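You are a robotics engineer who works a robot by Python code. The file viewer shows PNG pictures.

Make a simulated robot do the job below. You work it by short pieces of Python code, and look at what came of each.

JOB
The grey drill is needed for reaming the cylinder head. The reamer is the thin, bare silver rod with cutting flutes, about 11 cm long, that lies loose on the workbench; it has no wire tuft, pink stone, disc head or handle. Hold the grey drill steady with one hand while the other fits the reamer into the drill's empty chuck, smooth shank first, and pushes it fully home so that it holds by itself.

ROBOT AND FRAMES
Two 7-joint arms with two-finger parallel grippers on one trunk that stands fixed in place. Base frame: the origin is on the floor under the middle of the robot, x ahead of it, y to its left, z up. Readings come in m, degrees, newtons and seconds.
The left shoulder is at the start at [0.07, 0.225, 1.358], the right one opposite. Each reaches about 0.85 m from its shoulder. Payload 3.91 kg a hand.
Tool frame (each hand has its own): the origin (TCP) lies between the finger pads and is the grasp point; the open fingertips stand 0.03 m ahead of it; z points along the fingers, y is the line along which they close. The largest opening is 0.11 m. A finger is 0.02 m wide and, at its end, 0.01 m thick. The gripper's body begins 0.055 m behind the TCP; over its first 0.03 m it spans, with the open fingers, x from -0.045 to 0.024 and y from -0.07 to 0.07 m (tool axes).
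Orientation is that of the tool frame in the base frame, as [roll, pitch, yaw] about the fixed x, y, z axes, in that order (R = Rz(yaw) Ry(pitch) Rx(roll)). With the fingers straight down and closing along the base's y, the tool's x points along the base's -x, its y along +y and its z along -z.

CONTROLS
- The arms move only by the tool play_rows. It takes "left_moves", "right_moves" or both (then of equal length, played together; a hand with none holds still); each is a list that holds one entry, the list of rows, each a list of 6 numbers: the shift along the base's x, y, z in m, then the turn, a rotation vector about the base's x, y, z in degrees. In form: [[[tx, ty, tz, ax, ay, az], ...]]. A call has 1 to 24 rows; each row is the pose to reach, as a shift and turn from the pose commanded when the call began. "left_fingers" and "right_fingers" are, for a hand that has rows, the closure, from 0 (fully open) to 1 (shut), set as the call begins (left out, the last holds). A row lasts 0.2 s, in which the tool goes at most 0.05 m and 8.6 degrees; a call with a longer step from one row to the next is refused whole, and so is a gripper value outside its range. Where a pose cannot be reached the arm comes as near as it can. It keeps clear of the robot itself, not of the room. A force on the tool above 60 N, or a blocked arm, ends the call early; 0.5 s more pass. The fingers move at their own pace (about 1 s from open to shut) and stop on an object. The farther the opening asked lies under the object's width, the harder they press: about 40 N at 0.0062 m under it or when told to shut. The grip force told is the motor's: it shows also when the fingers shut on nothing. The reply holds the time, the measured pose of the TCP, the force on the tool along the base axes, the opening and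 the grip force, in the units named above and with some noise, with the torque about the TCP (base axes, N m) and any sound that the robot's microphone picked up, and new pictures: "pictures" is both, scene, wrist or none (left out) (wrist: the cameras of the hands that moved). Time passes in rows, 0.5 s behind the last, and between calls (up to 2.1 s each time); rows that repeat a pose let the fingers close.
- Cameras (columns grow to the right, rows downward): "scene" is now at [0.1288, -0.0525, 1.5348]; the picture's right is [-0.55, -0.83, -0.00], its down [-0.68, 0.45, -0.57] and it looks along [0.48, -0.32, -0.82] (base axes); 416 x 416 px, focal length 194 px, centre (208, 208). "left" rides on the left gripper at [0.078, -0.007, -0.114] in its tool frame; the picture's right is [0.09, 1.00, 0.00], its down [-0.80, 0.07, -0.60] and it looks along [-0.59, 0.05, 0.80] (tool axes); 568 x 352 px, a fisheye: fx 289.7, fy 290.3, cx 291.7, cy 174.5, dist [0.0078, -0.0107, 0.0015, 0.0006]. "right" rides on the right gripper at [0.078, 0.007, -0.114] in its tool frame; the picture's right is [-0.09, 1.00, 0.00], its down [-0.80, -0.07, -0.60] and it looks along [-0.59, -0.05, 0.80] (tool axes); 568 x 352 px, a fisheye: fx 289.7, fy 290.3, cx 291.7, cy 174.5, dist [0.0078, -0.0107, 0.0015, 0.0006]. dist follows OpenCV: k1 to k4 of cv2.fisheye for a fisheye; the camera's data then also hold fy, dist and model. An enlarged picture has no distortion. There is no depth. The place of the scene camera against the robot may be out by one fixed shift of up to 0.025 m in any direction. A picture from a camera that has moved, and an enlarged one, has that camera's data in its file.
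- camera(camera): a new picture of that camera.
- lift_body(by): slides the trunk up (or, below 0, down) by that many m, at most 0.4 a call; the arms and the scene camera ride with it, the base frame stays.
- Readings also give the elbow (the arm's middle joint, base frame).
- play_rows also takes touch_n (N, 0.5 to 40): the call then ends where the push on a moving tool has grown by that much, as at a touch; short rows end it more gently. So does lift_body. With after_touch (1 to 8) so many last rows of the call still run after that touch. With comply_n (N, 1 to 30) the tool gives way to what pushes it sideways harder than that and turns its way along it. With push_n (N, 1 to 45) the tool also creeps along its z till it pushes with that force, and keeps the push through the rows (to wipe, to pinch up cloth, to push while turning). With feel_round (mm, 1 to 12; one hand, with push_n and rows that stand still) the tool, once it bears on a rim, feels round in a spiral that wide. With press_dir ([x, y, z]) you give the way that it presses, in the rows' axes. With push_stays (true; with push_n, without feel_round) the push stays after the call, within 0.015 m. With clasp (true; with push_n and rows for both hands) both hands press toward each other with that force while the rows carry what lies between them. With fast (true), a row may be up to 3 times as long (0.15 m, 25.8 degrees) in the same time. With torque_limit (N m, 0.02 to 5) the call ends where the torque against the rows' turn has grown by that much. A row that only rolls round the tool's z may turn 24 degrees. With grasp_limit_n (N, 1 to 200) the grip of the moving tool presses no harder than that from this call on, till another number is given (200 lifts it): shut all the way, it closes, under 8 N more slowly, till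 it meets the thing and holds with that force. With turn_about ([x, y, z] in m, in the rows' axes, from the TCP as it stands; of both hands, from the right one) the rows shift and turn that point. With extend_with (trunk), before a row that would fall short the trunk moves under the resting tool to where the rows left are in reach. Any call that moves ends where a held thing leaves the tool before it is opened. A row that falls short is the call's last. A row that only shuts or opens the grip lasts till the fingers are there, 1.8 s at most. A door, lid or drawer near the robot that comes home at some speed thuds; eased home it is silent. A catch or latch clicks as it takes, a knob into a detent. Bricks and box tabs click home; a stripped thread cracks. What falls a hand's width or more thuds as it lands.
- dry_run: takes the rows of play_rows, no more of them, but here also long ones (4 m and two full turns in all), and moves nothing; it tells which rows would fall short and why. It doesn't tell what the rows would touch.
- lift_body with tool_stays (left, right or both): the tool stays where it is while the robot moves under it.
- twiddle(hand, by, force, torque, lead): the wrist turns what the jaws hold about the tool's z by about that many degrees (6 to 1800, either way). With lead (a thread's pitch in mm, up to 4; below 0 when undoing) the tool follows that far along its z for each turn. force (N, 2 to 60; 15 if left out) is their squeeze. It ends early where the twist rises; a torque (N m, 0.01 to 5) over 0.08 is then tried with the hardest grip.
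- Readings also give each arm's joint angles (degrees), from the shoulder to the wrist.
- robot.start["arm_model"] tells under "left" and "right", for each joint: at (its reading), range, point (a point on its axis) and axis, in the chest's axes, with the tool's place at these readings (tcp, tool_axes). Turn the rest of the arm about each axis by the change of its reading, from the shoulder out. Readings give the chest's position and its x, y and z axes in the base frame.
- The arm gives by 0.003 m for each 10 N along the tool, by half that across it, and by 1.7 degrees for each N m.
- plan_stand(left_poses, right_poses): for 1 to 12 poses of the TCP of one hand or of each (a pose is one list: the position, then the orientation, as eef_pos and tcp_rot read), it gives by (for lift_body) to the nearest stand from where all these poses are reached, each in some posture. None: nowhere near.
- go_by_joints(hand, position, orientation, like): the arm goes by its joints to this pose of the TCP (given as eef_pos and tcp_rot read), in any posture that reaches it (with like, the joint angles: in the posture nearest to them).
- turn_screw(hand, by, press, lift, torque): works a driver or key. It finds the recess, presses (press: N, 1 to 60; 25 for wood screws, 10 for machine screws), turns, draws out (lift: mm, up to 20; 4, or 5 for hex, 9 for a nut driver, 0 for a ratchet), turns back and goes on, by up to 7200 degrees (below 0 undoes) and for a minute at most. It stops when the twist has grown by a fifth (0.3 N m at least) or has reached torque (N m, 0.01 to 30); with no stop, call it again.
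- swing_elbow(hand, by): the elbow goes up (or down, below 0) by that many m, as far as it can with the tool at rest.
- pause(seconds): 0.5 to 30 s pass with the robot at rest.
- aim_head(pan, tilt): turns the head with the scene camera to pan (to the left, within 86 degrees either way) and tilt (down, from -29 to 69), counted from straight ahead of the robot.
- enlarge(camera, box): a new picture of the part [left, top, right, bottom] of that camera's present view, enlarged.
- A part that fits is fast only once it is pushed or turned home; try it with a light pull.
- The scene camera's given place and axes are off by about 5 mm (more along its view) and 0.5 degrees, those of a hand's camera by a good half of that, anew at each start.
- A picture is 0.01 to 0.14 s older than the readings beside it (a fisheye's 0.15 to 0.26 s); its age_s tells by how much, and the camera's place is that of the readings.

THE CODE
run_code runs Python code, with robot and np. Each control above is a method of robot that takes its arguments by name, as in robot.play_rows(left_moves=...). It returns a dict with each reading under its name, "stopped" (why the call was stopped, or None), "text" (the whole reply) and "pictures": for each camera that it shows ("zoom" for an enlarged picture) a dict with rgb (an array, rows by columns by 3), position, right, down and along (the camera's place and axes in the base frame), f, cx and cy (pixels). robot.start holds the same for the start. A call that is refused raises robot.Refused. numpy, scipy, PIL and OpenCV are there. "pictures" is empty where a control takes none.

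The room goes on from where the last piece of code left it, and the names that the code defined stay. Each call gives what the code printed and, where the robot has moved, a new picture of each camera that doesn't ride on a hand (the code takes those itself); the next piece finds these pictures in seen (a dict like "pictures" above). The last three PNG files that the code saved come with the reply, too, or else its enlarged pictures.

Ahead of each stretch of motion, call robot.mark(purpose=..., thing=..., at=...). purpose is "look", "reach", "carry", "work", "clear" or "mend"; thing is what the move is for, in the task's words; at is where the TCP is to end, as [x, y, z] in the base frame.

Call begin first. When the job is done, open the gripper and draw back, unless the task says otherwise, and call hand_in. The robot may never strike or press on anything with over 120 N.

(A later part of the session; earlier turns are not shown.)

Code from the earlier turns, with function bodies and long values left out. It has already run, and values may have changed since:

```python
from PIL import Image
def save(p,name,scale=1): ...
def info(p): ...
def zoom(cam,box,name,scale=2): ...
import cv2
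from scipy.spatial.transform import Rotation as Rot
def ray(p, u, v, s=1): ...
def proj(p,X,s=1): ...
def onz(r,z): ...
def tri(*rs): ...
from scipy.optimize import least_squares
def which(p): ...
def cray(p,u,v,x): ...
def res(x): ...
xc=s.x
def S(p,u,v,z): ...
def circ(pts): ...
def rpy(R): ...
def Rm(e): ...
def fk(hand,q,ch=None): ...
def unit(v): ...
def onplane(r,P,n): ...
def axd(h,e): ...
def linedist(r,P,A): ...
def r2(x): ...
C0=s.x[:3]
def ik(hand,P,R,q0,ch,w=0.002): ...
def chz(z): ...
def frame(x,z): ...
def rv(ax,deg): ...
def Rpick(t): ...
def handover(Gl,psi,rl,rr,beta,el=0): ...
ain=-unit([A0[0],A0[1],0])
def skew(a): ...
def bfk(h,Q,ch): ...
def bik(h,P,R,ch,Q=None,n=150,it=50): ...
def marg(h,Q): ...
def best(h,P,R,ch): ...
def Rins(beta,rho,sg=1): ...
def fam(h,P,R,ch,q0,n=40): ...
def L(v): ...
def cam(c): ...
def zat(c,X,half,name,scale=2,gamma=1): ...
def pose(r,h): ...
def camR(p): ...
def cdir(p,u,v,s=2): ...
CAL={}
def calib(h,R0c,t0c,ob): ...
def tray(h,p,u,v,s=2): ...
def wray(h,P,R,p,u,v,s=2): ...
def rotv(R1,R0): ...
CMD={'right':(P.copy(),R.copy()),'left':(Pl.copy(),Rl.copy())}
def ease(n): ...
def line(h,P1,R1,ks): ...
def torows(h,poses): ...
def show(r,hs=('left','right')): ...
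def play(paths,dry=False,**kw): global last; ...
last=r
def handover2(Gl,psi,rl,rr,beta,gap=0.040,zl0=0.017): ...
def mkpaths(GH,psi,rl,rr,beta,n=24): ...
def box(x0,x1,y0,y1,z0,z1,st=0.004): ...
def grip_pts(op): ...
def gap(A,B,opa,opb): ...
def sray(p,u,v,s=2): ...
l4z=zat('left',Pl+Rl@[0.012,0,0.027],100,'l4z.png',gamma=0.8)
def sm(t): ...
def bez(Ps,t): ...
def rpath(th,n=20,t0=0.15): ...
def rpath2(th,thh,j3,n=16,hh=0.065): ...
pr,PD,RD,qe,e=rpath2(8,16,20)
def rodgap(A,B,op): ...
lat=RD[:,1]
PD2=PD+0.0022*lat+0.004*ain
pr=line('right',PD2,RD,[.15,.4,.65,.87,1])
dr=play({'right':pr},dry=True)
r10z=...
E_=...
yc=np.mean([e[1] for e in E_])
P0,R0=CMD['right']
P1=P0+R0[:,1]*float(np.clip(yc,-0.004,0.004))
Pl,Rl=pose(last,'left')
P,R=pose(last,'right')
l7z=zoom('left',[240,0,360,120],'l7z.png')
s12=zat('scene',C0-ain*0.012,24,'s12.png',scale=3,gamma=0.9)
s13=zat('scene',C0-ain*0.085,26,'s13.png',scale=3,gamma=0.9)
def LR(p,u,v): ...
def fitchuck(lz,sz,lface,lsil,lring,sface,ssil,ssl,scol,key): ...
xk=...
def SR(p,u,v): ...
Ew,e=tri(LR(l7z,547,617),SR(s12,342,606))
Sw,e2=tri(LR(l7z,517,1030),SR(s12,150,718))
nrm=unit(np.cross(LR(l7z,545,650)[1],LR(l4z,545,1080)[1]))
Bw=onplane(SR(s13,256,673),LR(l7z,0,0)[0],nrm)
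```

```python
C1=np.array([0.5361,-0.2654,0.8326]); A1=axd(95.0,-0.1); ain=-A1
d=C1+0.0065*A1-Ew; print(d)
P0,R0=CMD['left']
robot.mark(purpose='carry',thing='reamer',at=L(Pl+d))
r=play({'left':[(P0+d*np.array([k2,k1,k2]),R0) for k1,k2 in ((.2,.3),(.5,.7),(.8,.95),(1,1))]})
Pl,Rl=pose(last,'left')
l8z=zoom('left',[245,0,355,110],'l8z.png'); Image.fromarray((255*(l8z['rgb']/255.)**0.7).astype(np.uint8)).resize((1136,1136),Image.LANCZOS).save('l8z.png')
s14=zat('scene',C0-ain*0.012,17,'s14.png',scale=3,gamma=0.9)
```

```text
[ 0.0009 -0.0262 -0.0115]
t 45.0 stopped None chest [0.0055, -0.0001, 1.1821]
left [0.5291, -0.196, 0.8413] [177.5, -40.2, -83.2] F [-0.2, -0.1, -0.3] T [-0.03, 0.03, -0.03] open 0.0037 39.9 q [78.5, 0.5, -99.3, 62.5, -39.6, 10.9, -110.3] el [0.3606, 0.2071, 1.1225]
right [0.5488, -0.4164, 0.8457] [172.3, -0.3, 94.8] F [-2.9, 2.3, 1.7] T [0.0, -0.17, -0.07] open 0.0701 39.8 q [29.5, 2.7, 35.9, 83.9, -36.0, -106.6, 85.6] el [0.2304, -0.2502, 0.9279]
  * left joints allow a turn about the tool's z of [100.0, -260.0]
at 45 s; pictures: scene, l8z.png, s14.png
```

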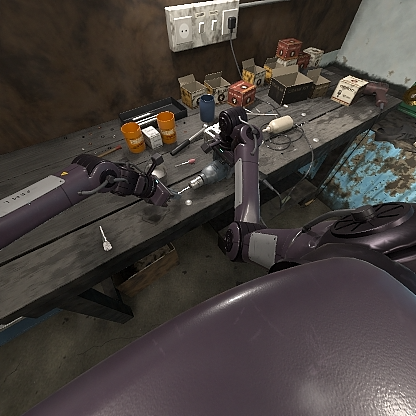

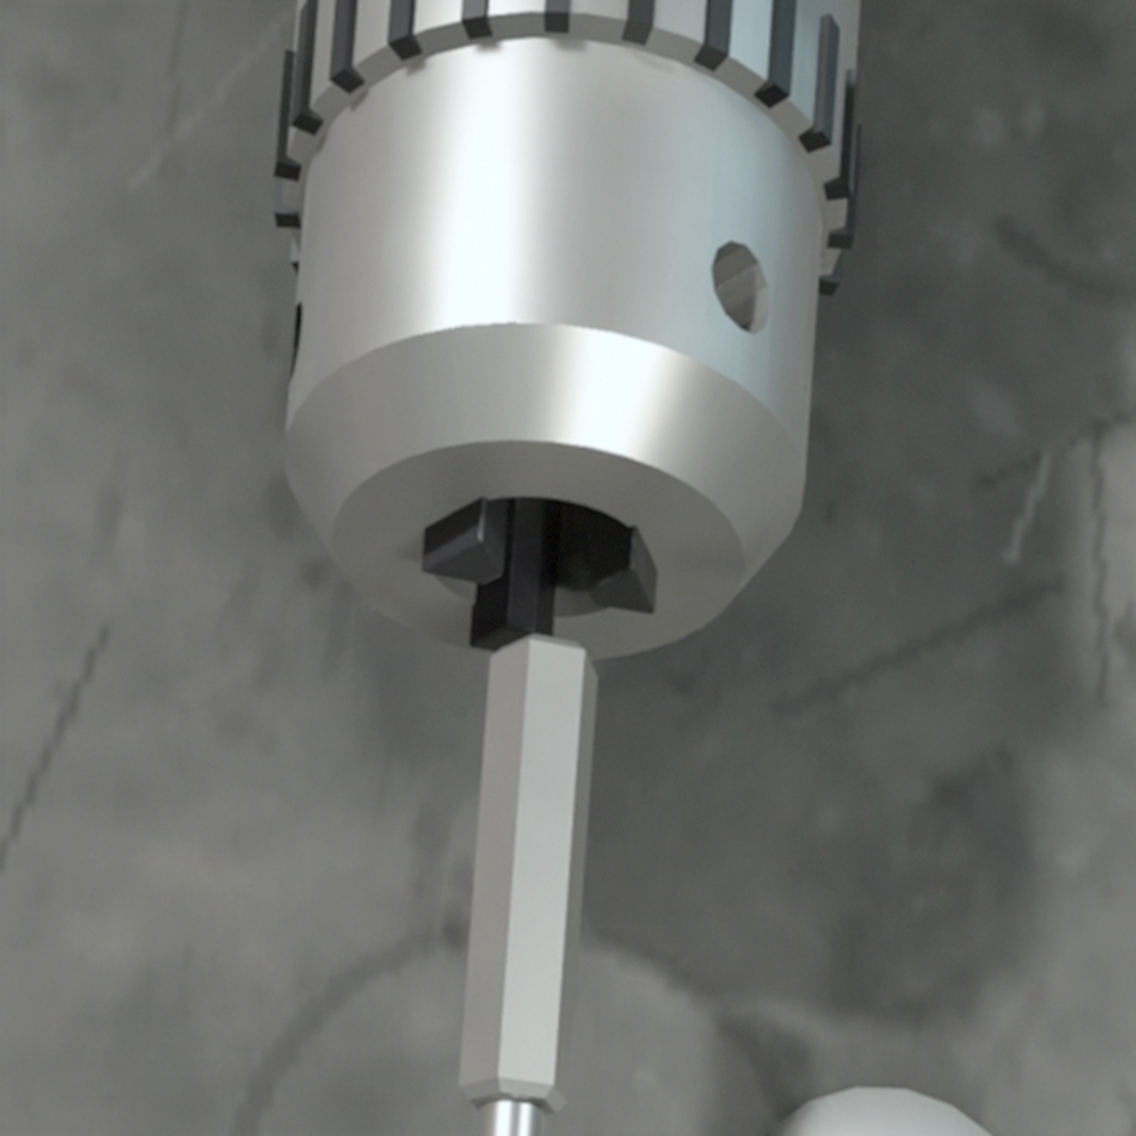

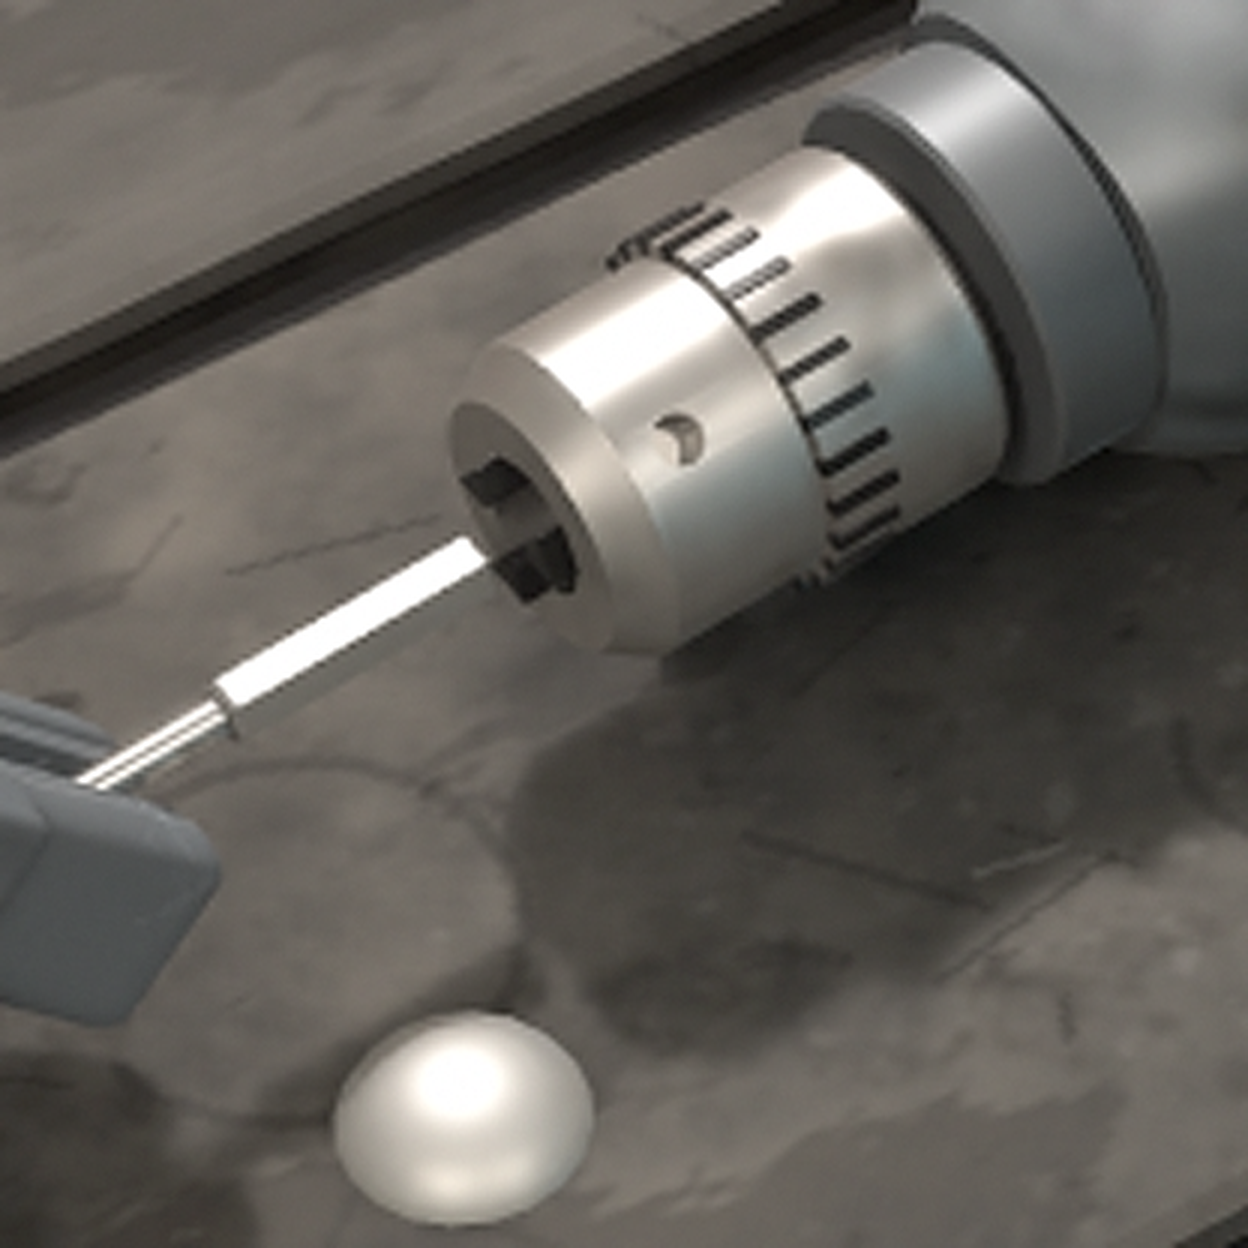

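```python
def rectify(p,rayoff,C,A,name,half=0.024,a0_=-0.05,a1_=0.06,res=0.0001):
    o=np.array(p['position'])+xc[:3]+rayoff; Rc=Rot.from_rotvec(xc[3:6]).as_matrix()@camR(p)
    n=unit(np.cross(A,C-o)); n*=np.sign(n[2])
    aa=np.arange(a1_,a0_,-res); bb=np.arange(half,-half,-res)
    X=C+aa[None,:,None]*A+bb[:,None,None]*n; Y=(X-o)@Rc
    im=cv2.remap(p['rgb'],(p['cx']+p['f']*Y[...,0]/Y[...,2]).astype('f4'),(p['cy']+p['f']*Y[...,1]/Y[...,2]).astype('f4'),cv2.INTER_CUBIC)
    Image.fromarray(im).save(name); return im,aa,bb,n
im,aa,bb,nS=rectify(s14,xk[5]*ain,C1,A1,'rect.png'); print(nS)
g=im.astype(float).mean(2)
for lo_,hi_ in ((0.009,0.018),(0.024,0.034),(0.038,0.047)):
    pr_=g[:,(aa>lo_)&(aa<hi_)].mean(1); print(lo_,[(round(float(bb[i])*1000,1),int(pr_[i])) for i in range(200,300,3)])
pr_=g[:,(aa<-0.008)&(aa>-0.015)].mean(1); print([(round(float(bb[i])*1000,1),int(pr_[i])) for i in list(range(58,82,2))+list(range(398,424,2))])
```

```text
[0.7937 0.0705 0.6042]
0.009 [(4.0, 95), (3.7, 97), (3.4, 98), (3.1, 90), (2.8, 92), (2.5, 148), (2.2, 232), (1.9, 254), (1.6, 254), (1.3, 254), (1.0, 254), (0.7, 254), (0.4, 254), (0.1, 254), (-0.2, 254), (-0.5, 254), (-0.8, 223), (-1.1, 133), (-1.4, 87), (-1.7, 90), (-2.0, 96), (-2.3, 94), (-2.6, 93), (-2.9, 92), (-3.2, 92), (-3.5, 91), (-3.8, 92), (-4.1, 93), (-4.4, 94), (-4.7, 94), (-5.0, 95), (-5.3, 95), (-5.6, 94), (-5.9, 94)]
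0.024 [(4.0, 104), (3.7, 106), (3.4, 107), (3.1, 101), (2.8, 102), (2.5, 155), (2.2, 236), (1.9, 254), (1.6, 254), (1.3, 254), (1.0, 254), (0.7, 254), (0.4, 254), (0.1, 254), (-0.2, 254), (-0.5, 254), (-0.8, 222), (-1.1, 135), (-1.4, 88), (-1.7, 91), (-2.0, 97), (-2.3, 95), (-2.6, 94), (-2.9, 94), (-3.2, 93), (-3.5, 92), (-3.8, 94), (-4.1, 99), (-4.4, 102), (-4.7, 101), (-5.0, 100), (-5.3, 100), (-5.6, 100), (-5.9, 99)]
0.038 [(4.0, 97), (3.7, 98), (3.4, 98), (3.1, 99), (2.8, 99), (2.5, 101), (2.2, 104), (1.9, 108), (1.6, 108), (1.3, 115), (1.0, 161), (0.7, 236), (0.4, 254), (0.1, 216), (-0.2, 163), (-0.5, 197), (-0.8, 246), (-1.1, 217), (-1.4, 137), (-1.7, 95), (-2.0, 95), (-2.3, 103), (-2.6, 101), (-2.9, 92), (-3.2, 90), (-3.5, 92), (-3.8, 92), (-4.1, 92), (-4.4, 88), (-4.7, 85), (-5.0, 85), (-5.3, 85), (-5.6, 86), (-5.9, 90)]
[(18.2, 94), (18.0, 94), (17.8, 93), (17.6, 90), (17.4, 90), (17.2, 96), (17.0, 109), (16.8, 124), (16.6, 135), (16.4, 138), (16.2, 138), (16.0, 139), (-15.8, 60), (-16.0, 59), (-16.2, 59), (-16.4, 60), (-16.6, 59), (-16.8, 53), (-17.0, 42), (-17.2, 31), (-17.4, 25), (-17.6, 24), (-17.8, 25), (-18.0, 26), (-18.2, 26)]
at 45 s; pictures: rect.png
```

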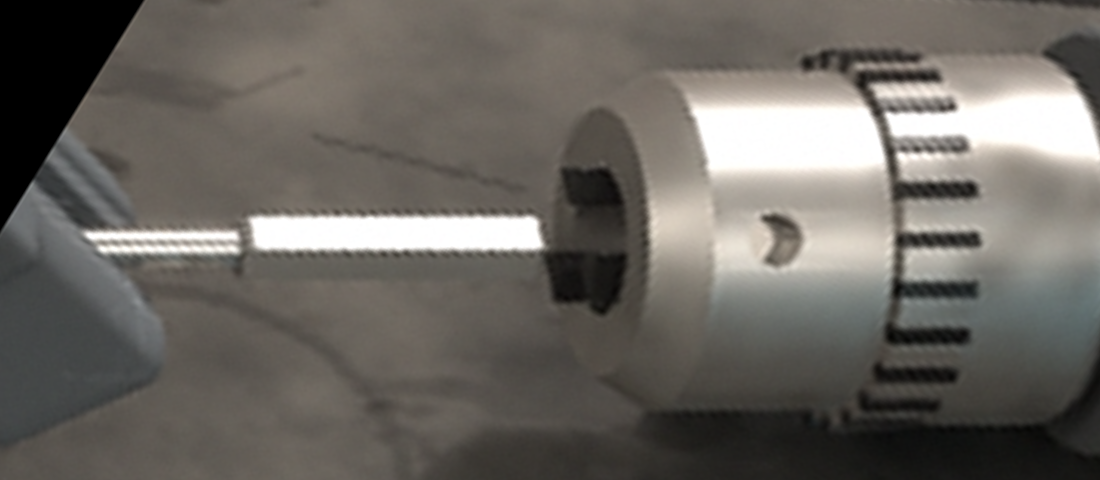

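```python
latw=unit(np.cross(A1,[0,0,1])); print(latw)
P0,R0=CMD['left']; Pa=P0+0.00085*latw; Pl8=Pl.copy()
robot.mark(purpose='work',thing='reamer',at=L(Pl+0.00085*latw+0.034*ain))
r=play({'left':[(Pa+ain*s_,R0) for s_ in (0.001,0.003,0.005,0.007,0.009,0.012,0.015,0.018,0.021,0.024,0.027,0.030,0.032,0.034,0.036)]},touch_n=6)
Pl,Rl=pose(last,'left'); print('advance',(Pl-Pl8)@ain)
def look(tag):
    lz=zoom('left',[225,0,385,160],f'l{tag}.png'); Image.fromarray((255*(lz['rgb']/255.)**0.7).astype(np.uint8)).resize((1136,1136),Image.LANCZOS).save(f'l{tag}.png')
    sz=zat('scene',C0-ain*0.012,17,f's{tag}.png',scale=2,gamma=0.9); rectify(sz,xk[5]*ain,C1,A1,f'rect{tag}.png'); return lz,sz
l9z,s15=look('9')
```

```text
[ 0.9962  0.0872 -0.    ]
t 46.5 stopped stopped in row 5 (left hand): the force on the tool changed by as much as was asked; the commanded pose now lies on the row's line, as far along as the tool got chest [0.006, -0.0006, 1.1821]
left [0.5315, -0.2014, 0.8421] [177.5, -40.2, -83.2] F [0.2, 0.6, -0.3] T [0.02, 0.0, 0.04] open 0.0037 40.1 q [78.5, -0.4, -99.3, 61.3, -39.6, 11.3, -110.3] el [0.3626, 0.2027, 1.1185]
right [0.5479, -0.4163, 0.8451] [172.2, -0.3, 94.6] F [0.7, -1.5, -0.4] T [-0.11, -0.29, -0.15] open 0.0701 40.1 q [29.5, 2.7, 35.9, 84.0, -35.9, -106.6, 85.7] el [0.2304, -0.2502, 0.9279]
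  * left joints allow a turn about the tool's z of [100.0, -260.0]
  * stopped in row 5 (left hand) the force on the tool changed by as much as was asked; the commanded pose now lies on the row's line, as far along as the tool got
advance 0.005590012903021799
at 47 s; pictures: scene, l9.png, s9.png, rect9.png
```

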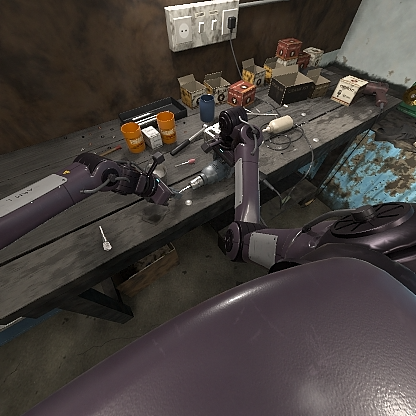

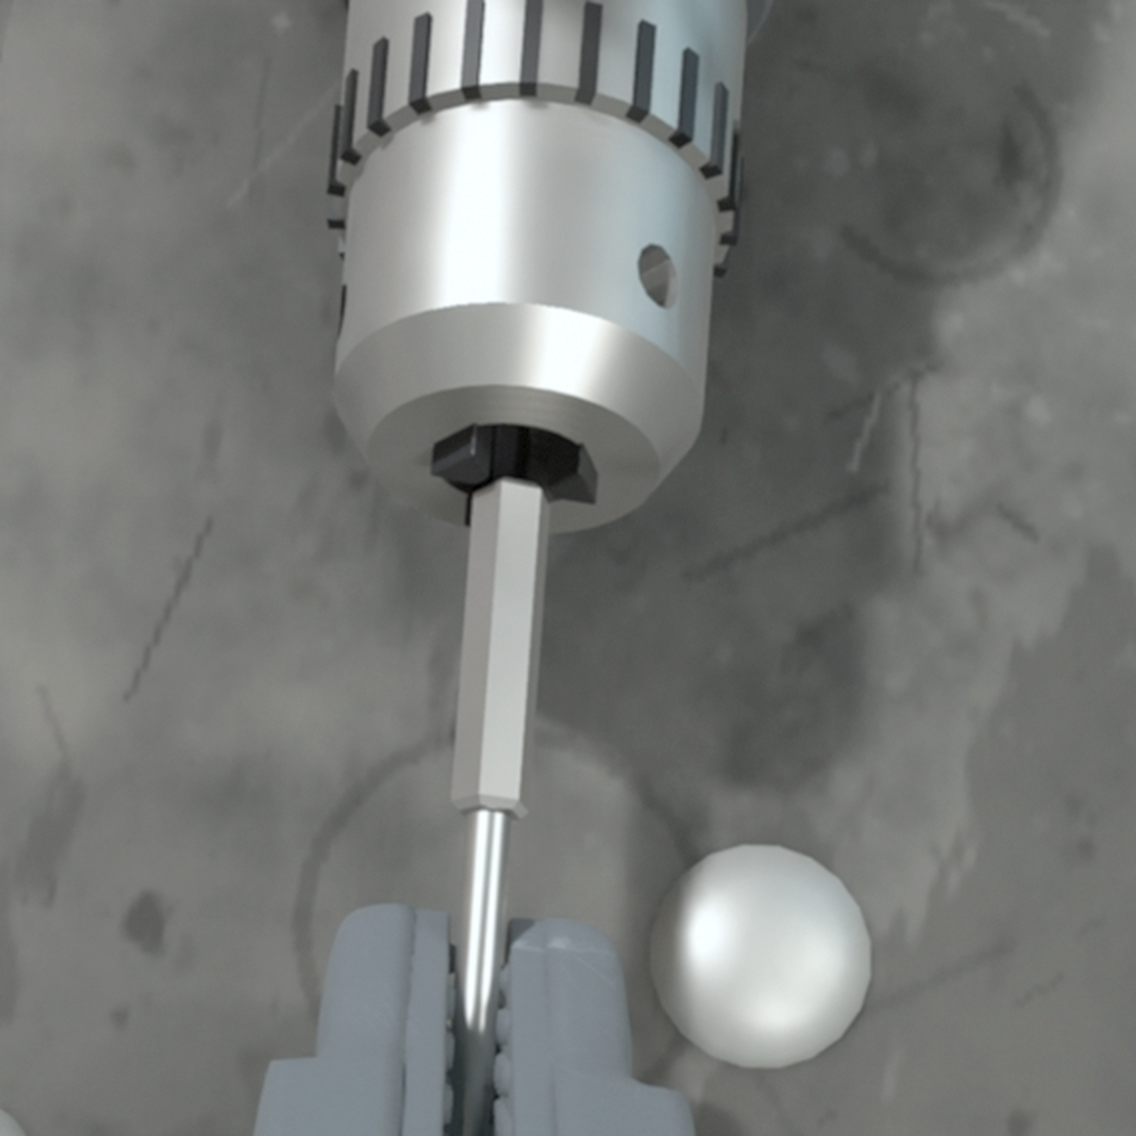

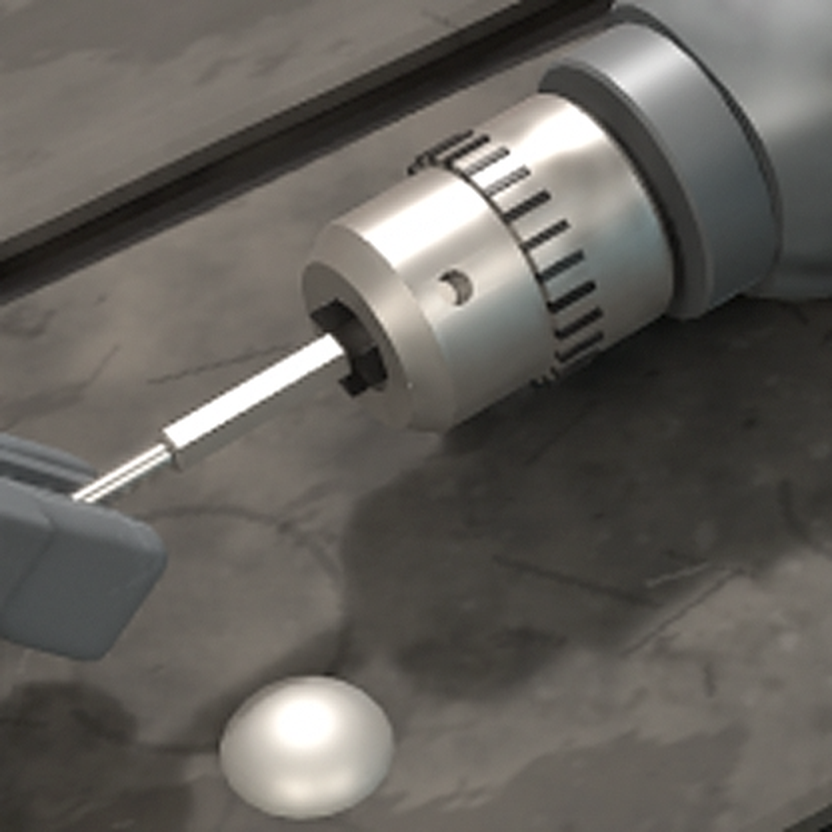

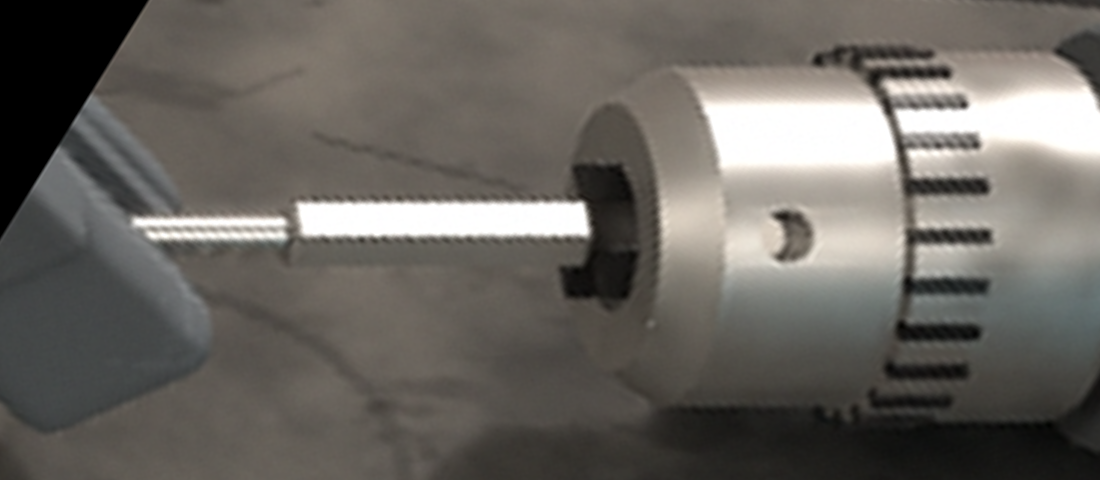

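```python
def edges(sz,rng=(0.009,0.02),crng=(-0.016,-0.010)):
    im,aa,bb,nS=rectify(sz,xk[5]*ain,C1,A1,'tmp.jpg'); g=im.astype(float).mean(2)
    p1=g[:,(aa>rng[0])&(aa<rng[1])].mean(1); p2=g[:,(aa>crng[0])&(aa<crng[1])].mean(1)
    def sub(d,lo,hi):
        i=lo+np.argmax(d[lo:hi]); w=np.clip(d[i-4:i+5],0,None); return float((bb[i-4:i+5]*w).sum()/w.sum()*1000)
    d1=np.gradient(p1); d2=np.gradient(p2)
    return round(sub(d1,170,260),2),round(sub(-d1,200,290),2),round(sub(d2,50,80),2),round(sub(-d2,392,425),2)
print(edges(s14),edges(s15))
def lrect(lz,C,A,name,half=0.024,a0_=-0.04,a1_=0.06,res=0.0001):
    o=Pl+Rl@CAL['left'][1]; Rc=Rl@CAL['left'][0]
    n=unit(np.cross(A,C-o)); n*=np.sign(n[0]); aa=np.arange(a1_,a0_,-res); bb=np.arange(half,-half,-res)
    X=C+aa[None,:,None]*A+bb[:,None,None]*n; Y=(X-o)@Rc
    im=cv2.remap(lz['rgb'],(lz['cx']+lz['f']*Y[...,0]/Y[...,2]).astype('f4'),(lz['cy']+lz['f']*Y[...,1]/Y[...,2]).astype('f4'),cv2.INTER_CUBIC)
    im=np.clip((im.astype(float)-20)*1.8,0,255).astype(np.uint8); Image.fromarray(im).save(name); return n
print(lrect(l9z,C1,A1,'lrect.png'))
lj=zat('left',C1,26,'lj.png',gamma=0.5)
Pk,Rk=np.array([0.529,-0.1695,0.8547]),Rm([177.5,-40.1,-83.2]); e1=latw; e2=np.array([0,0,1.])
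for J in ([(535,210),(482,275),(532,247)],[(520,354),(588,367),(553,333),(576,338)],[(664,243),(678,317),(659,275)]):
    q=np.array([onplane(wray('left',Pk,Rk,l7z,u,v),C1+0.0028*A1,A1)-C1 for u,v in J]); q=np.c_[q@e1,q@e2]*1000
    print(np.round(q,1).tolist(),np.round(np.hypot(*q.T),1),np.round(np.degrees(np.arctan2(q[:,1],q[:,0]))))
```

```text
(2.42, -0.97, 16.93, -17.0) (3.83, 0.44, 17.31, -16.61)
[ 0.9927  0.0867 -0.0843]
[[4.3, 10.1], [7.4, 2.2], [4.1, 6.1]] [11.   7.7  7.3] [67. 17. 56.]
[[3.6, -6.8], [-1.8, -7.4], [1.4, -3.6], [-0.4, -3.9]] [7.7 7.6 3.9 3.9] [ -62. -104.  -69.  -96.]
[[-5.2, 8.4], [-7.6, 0.3], [-5.4, 4.8]] [9.9 7.6 7.3] [122. 178. 138.]
at 47 s; pictures: lrect.png, lj.png
```

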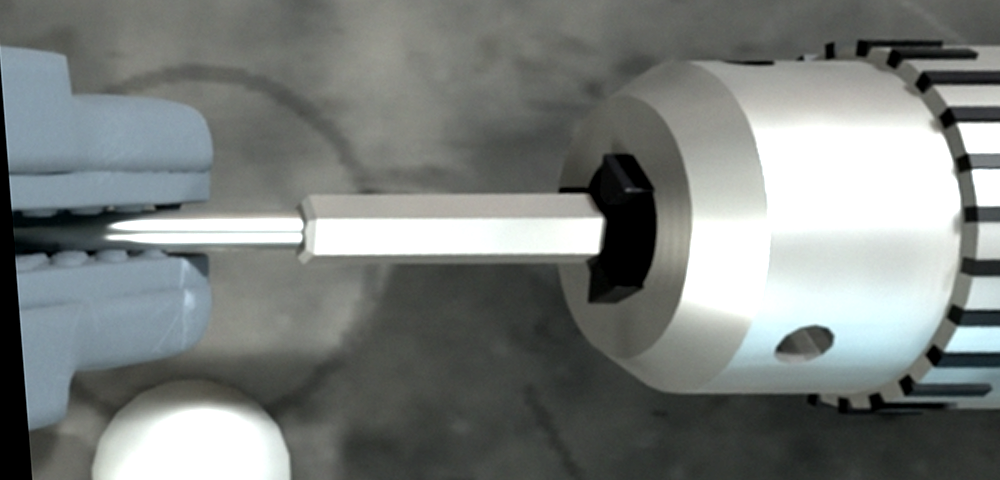

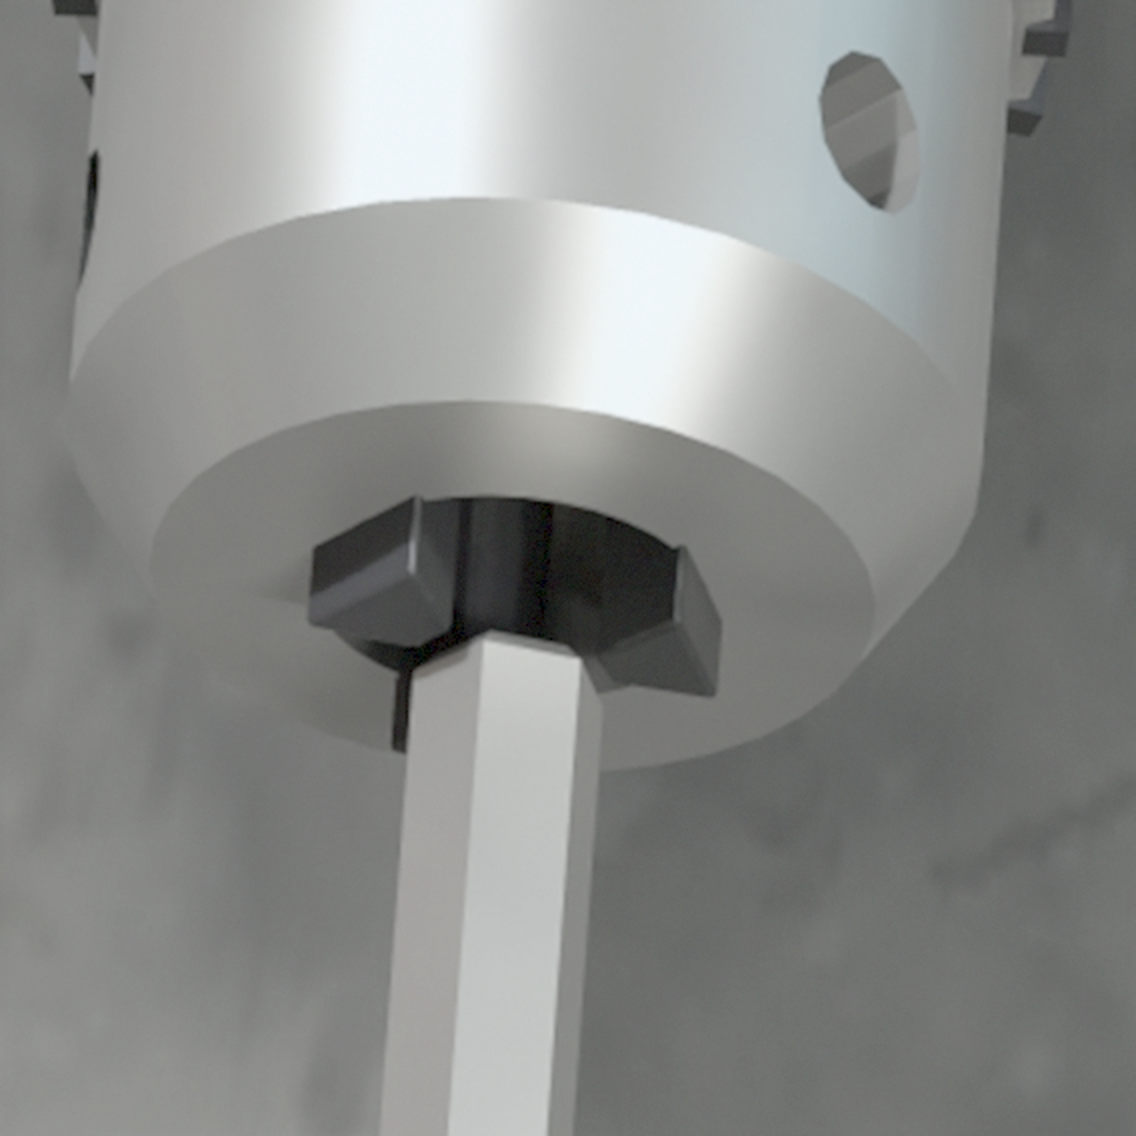

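```python
def offs(tag='x'):
    global Pl,Rl
    Pl,Rl=pose(last,'left')
    lz=robot.enlarge(camera='left',box=[225,0,385,160])['pictures']['zoom']
    u,v=proj(cam('scene'),C0-ain*0.012); sz=robot.enlarge(camera='scene',box=L([u-17,v-17,u+17,v+17]))['pictures']['zoom']
    lrect(lz,C1,A1,'lrect.png'); rectify(sz,xk[5]*ain,C1,A1,'srect.png')
    e=edges(sz); so=(e[0]+e[1])/2-1.46-(e[2]+e[3])/2; print('scene edges',e,'offset along nS',round(so,2)); return lz,sz
P0,R0=CMD['left']
r=play({'left':[(P0+[0,0,-0.0006],R0)]})
lz,sz=offs()
```

```text
t 47.0 stopped None chest [0.0061, -0.0007, 1.1821]
left [0.5313, -0.2009, 0.8419] [177.5, -40.2, -83.2] F [1.2, 0.3, -0.3] T [-0.03, -0.04, -0.01] open 0.0037 40.0 q [78.5, -0.2, -99.3, 61.6, -39.6, 11.1, -110.2] el [0.3655, 0.2042, 1.119]
right [0.5479, -0.4162, 0.8451] [172.2, -0.3, 94.6] F [0.4, 0.2, 0.9] T [0.14, -0.23, -0.06] open 0.0701 39.4 q [29.5, 2.7, 35.9, 84.0, -36.0, -106.6, 85.6] el [0.2304, -0.2502, 0.9279]
  * left joints allow a turn about the tool's z of [100.0, -260.0]
scene edges (3.71, 0.31, 17.29, -16.66) offset along nS 0.24
at 47 s; pictures: scene, lrect.png, srect.png
```

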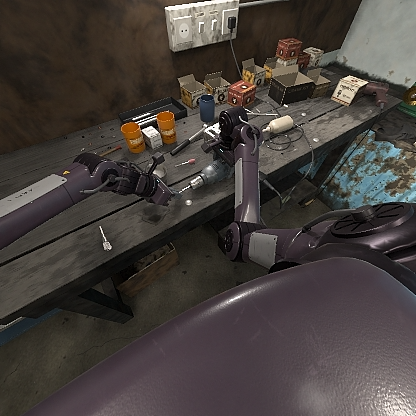

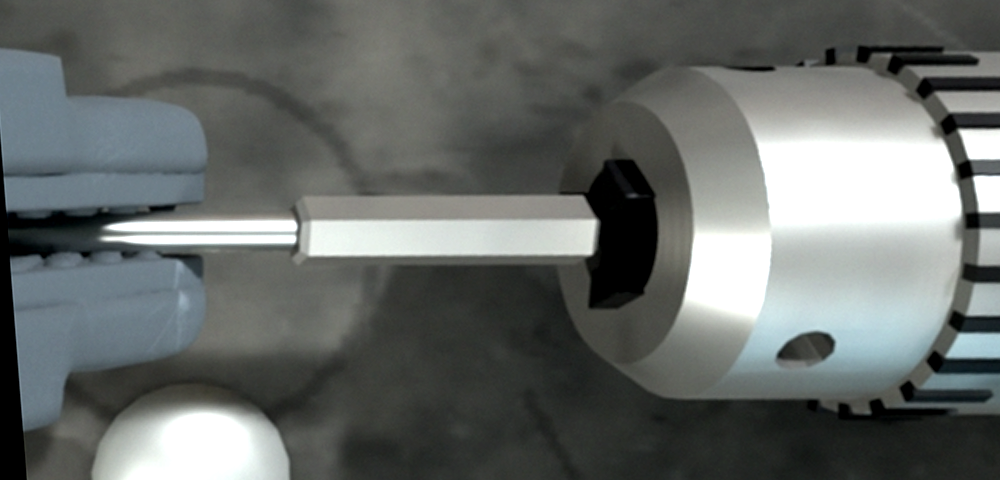

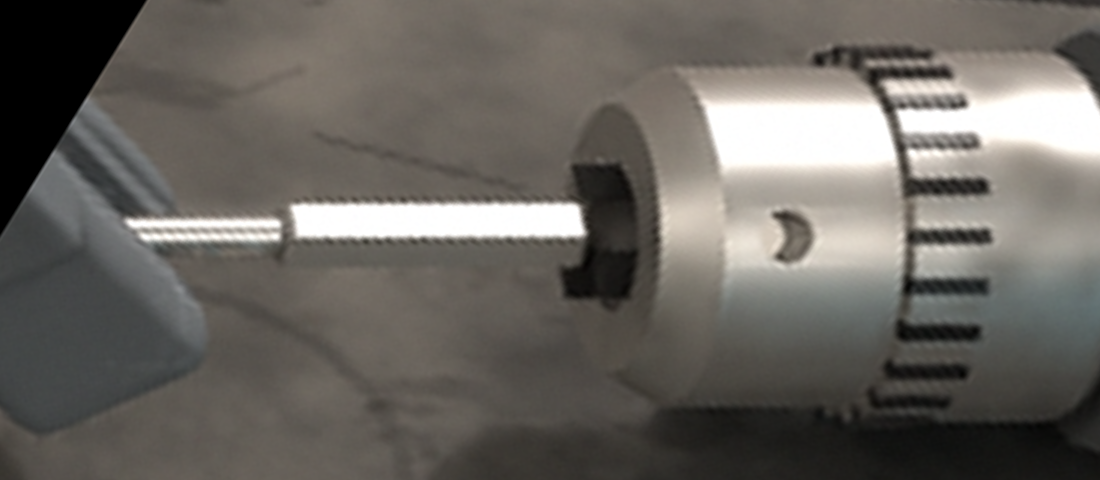

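```python
P0,R0=CMD['left']; Pa=P0-0.0003*latw; Pl9=Pl.copy()
r=play({'left':[(Pa+ain*s_,R0) for s_ in (0.001,0.002,0.003,0.004,0.0055,0.007,0.009,0.012,0.015,0.018,0.021,0.024,0.026,0.028,0.030,0.032)]},touch_n=6)
lz,sz=offs(); print('advance',(Pl-Pl9)@ain)
```

```text
t 49.9 stopped stopped in row 12 (left hand): the force on the tool changed by as much as was asked; the commanded pose now lies on the row's line, as far along as the tool got chest [0.0057, -0.0007, 1.1821]
left [0.5326, -0.221, 0.842] [177.5, -40.0, -83.2] F [1.3, -3.0, 0.0] T [0.17, 0.05, -0.03] open 0.0037 40.2 q [78.5, -4.4, -99.8, 56.7, -39.6, 12.2, -110.2] el [0.3594, 0.182, 1.12]
right [0.5475, -0.4167, 0.8451] [172.2, -0.3, 94.6] F [0.1, 0.4, 1.4] T [-0.02, -0.27, 0.04] open 0.0701 39.7 q [29.5, 2.7, 36.0, 83.9, -35.9, -106.6, 85.5] el [0.2304, -0.2502, 0.9279]
  * left joints allow a turn about the tool's z of [110.0, -230.0]
  * heard snap
  * stopped in row 12 (left hand) the force on the tool changed by as much as was asked; the commanded pose now lies on the row's line, as far along as the tool got
scene edges (1.73, -0.42, 17.02, -16.91) offset along nS -0.86
advance 0.020136959759935912
at 50 s; pictures: scene, lrect.png, srect.png
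```

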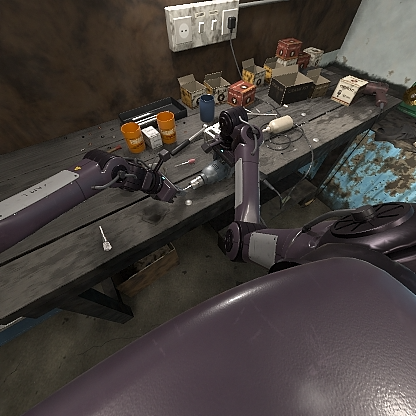

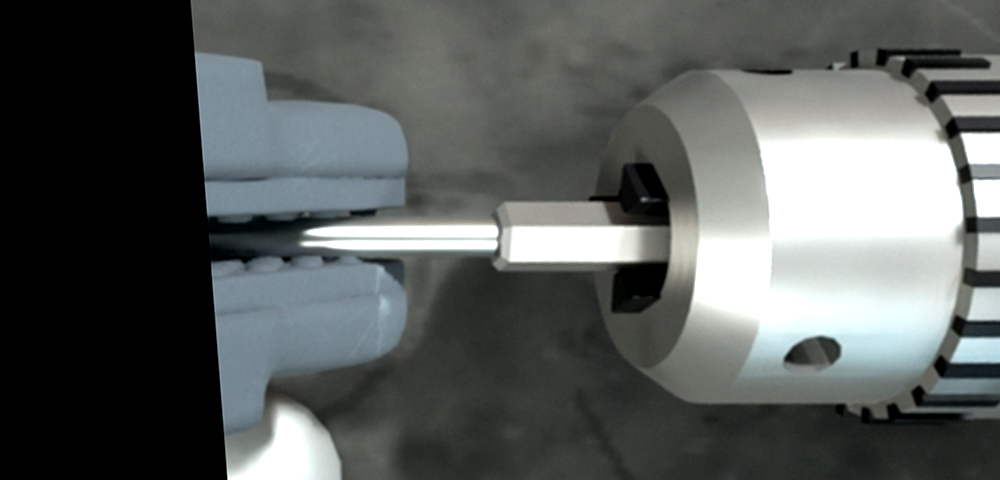

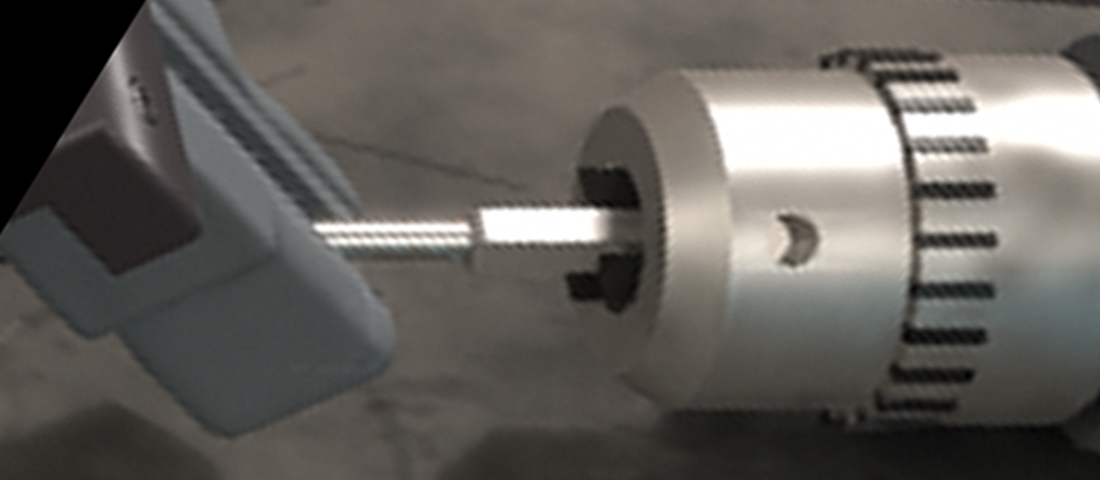

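```python
lz_a,sz_a=lz,sz; Pl10=Pl.copy()
P0,R0=CMD['left']
robot.mark(purpose='work',thing='reamer',at=L(Pl+0.005*ain))
r=play({'left':[(P0+ain*s_,R0) for s_ in (0.0015,0.003,0.004,0.005,0.006,0.0065)]},touch_n=28)
lz,sz=offs(); print('advance',(Pl-Pl10)@ain)
```

```text
t 51.5 stopped None chest [0.0053, 0.0003, 1.1821]
left [0.535, -0.2204, 0.8421] [177.4, -39.9, -83.3] F [-2.2, 8.1, 3.9] T [-0.01, -0.02, -0.2] open 0.0037 40.5 q [78.5, -5.1, -100.0, 55.5, -39.8, 12.9, -110.5] el [0.3579, 0.1785, 1.1194]
right [0.5486, -0.4187, 0.8446] [172.2, -0.2, 94.2] F [1.4, -3.5, -0.2] T [0.0, 0.11, -0.11] open 0.0701 40.5 q [29.5, 3.0, 35.9, 83.8, -35.8, -106.4, 85.7] el [0.2299, -0.2529, 0.9265]
  * left joints allow a turn about the tool's z of [110.0, -220.0]
scene edges (2.34, 0.17, 17.5, -16.44) offset along nS -0.73
advance -0.00038836791163932553
at 52 s; pictures: scene, lrect.png, srect.png
```

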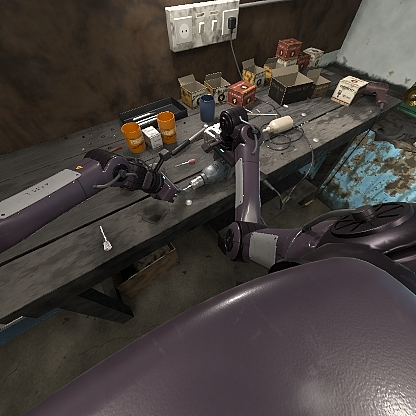

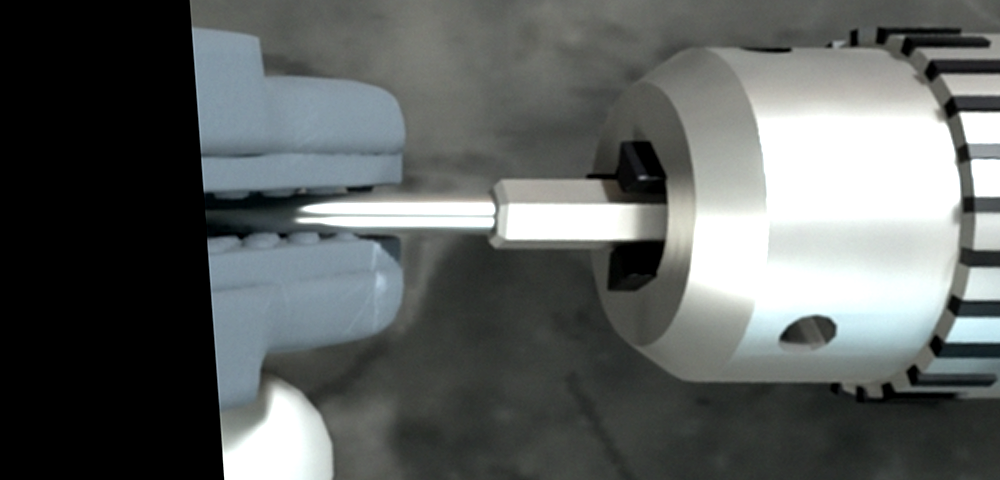

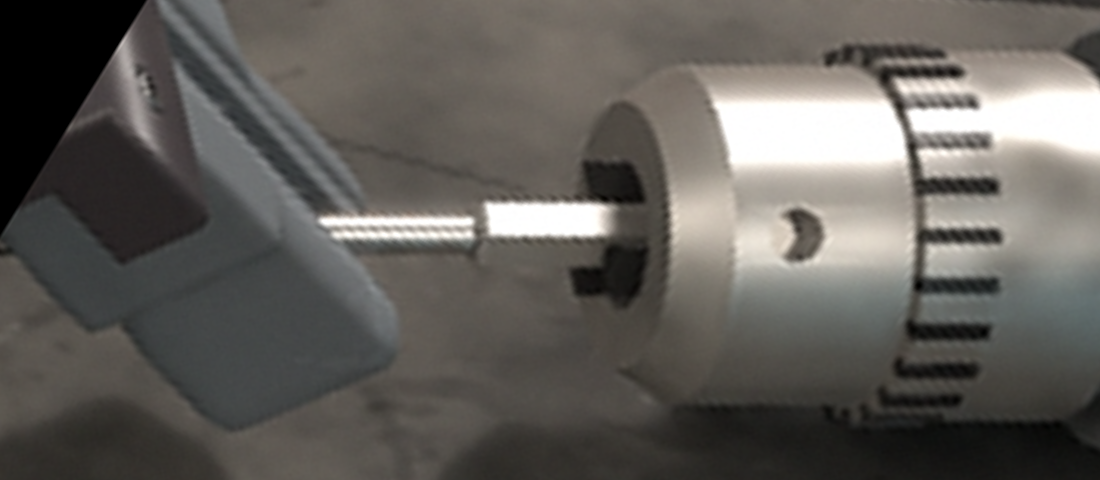

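```python
lz_b=lz
P0,R0=CMD['left']
r=play({'left':[(P0+ain*s_,R0) for s_ in (0.002,0.004,0.0055,0.007)]},touch_n=16)
lz,sz=offs()
def shift(a_,b_,box):
    x0,y0,x1,y1=box; A=cv2.cvtColor(a_['rgb'],cv2.COLOR_RGB2GRAY).astype('f4'); B=cv2.cvtColor(b_['rgb'],cv2.COLOR_RGB2GRAY).astype('f4')
    W=np.array([[1,0,x0],[0,1,y0]],'f4'); _,W=cv2.findTransformECC(A[y0:y1,x0:x1],B,W,cv2.MOTION_TRANSLATION); return W[:,2]-[x0,y0]
print('chuck shift in the hand picture, px (5.4 px/mm)',shift(lz_a,lz,(190,120,330,320)),shift(lz_b,lz,(190,120,330,320)))
save(lz,'lz.png',2)
```

```text
t 52.6 stopped None chest [0.006, -0.0, 1.1813]
left [0.5357, -0.2239, 0.842] [177.3, -39.5, -83.3] F [-3.1, 19.4, 6.1] T [0.03, 0.04, -0.29] open 0.0037 40.0 q [78.8, -6.4, -100.3, 53.8, -40.3, 13.5, -110.4] el [0.3607, 0.1714, 1.1203]
right [0.5489, -0.4211, 0.8436] [172.0, 0.0, 93.7] F [2.6, -13.2, 0.2] T [-0.14, -0.06, -0.22] open 0.0701 39.9 q [29.4, 3.3, 35.9, 83.7, -35.6, -106.1, 85.9] el [0.2299, -0.2557, 0.9289]
  * left joints allow a turn about the tool's z of [110.0, -210.0]
scene edges (2.92, 0.68, 18.0, -15.98) offset along nS -0.67
chuck shift in the hand picture, px (5.4 px/mm) [ 3.9312 -0.6648] [ 3.1135 -0.6305]
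at 53 s; pictures: scene, lrect.png, srect.png, lz.png
```

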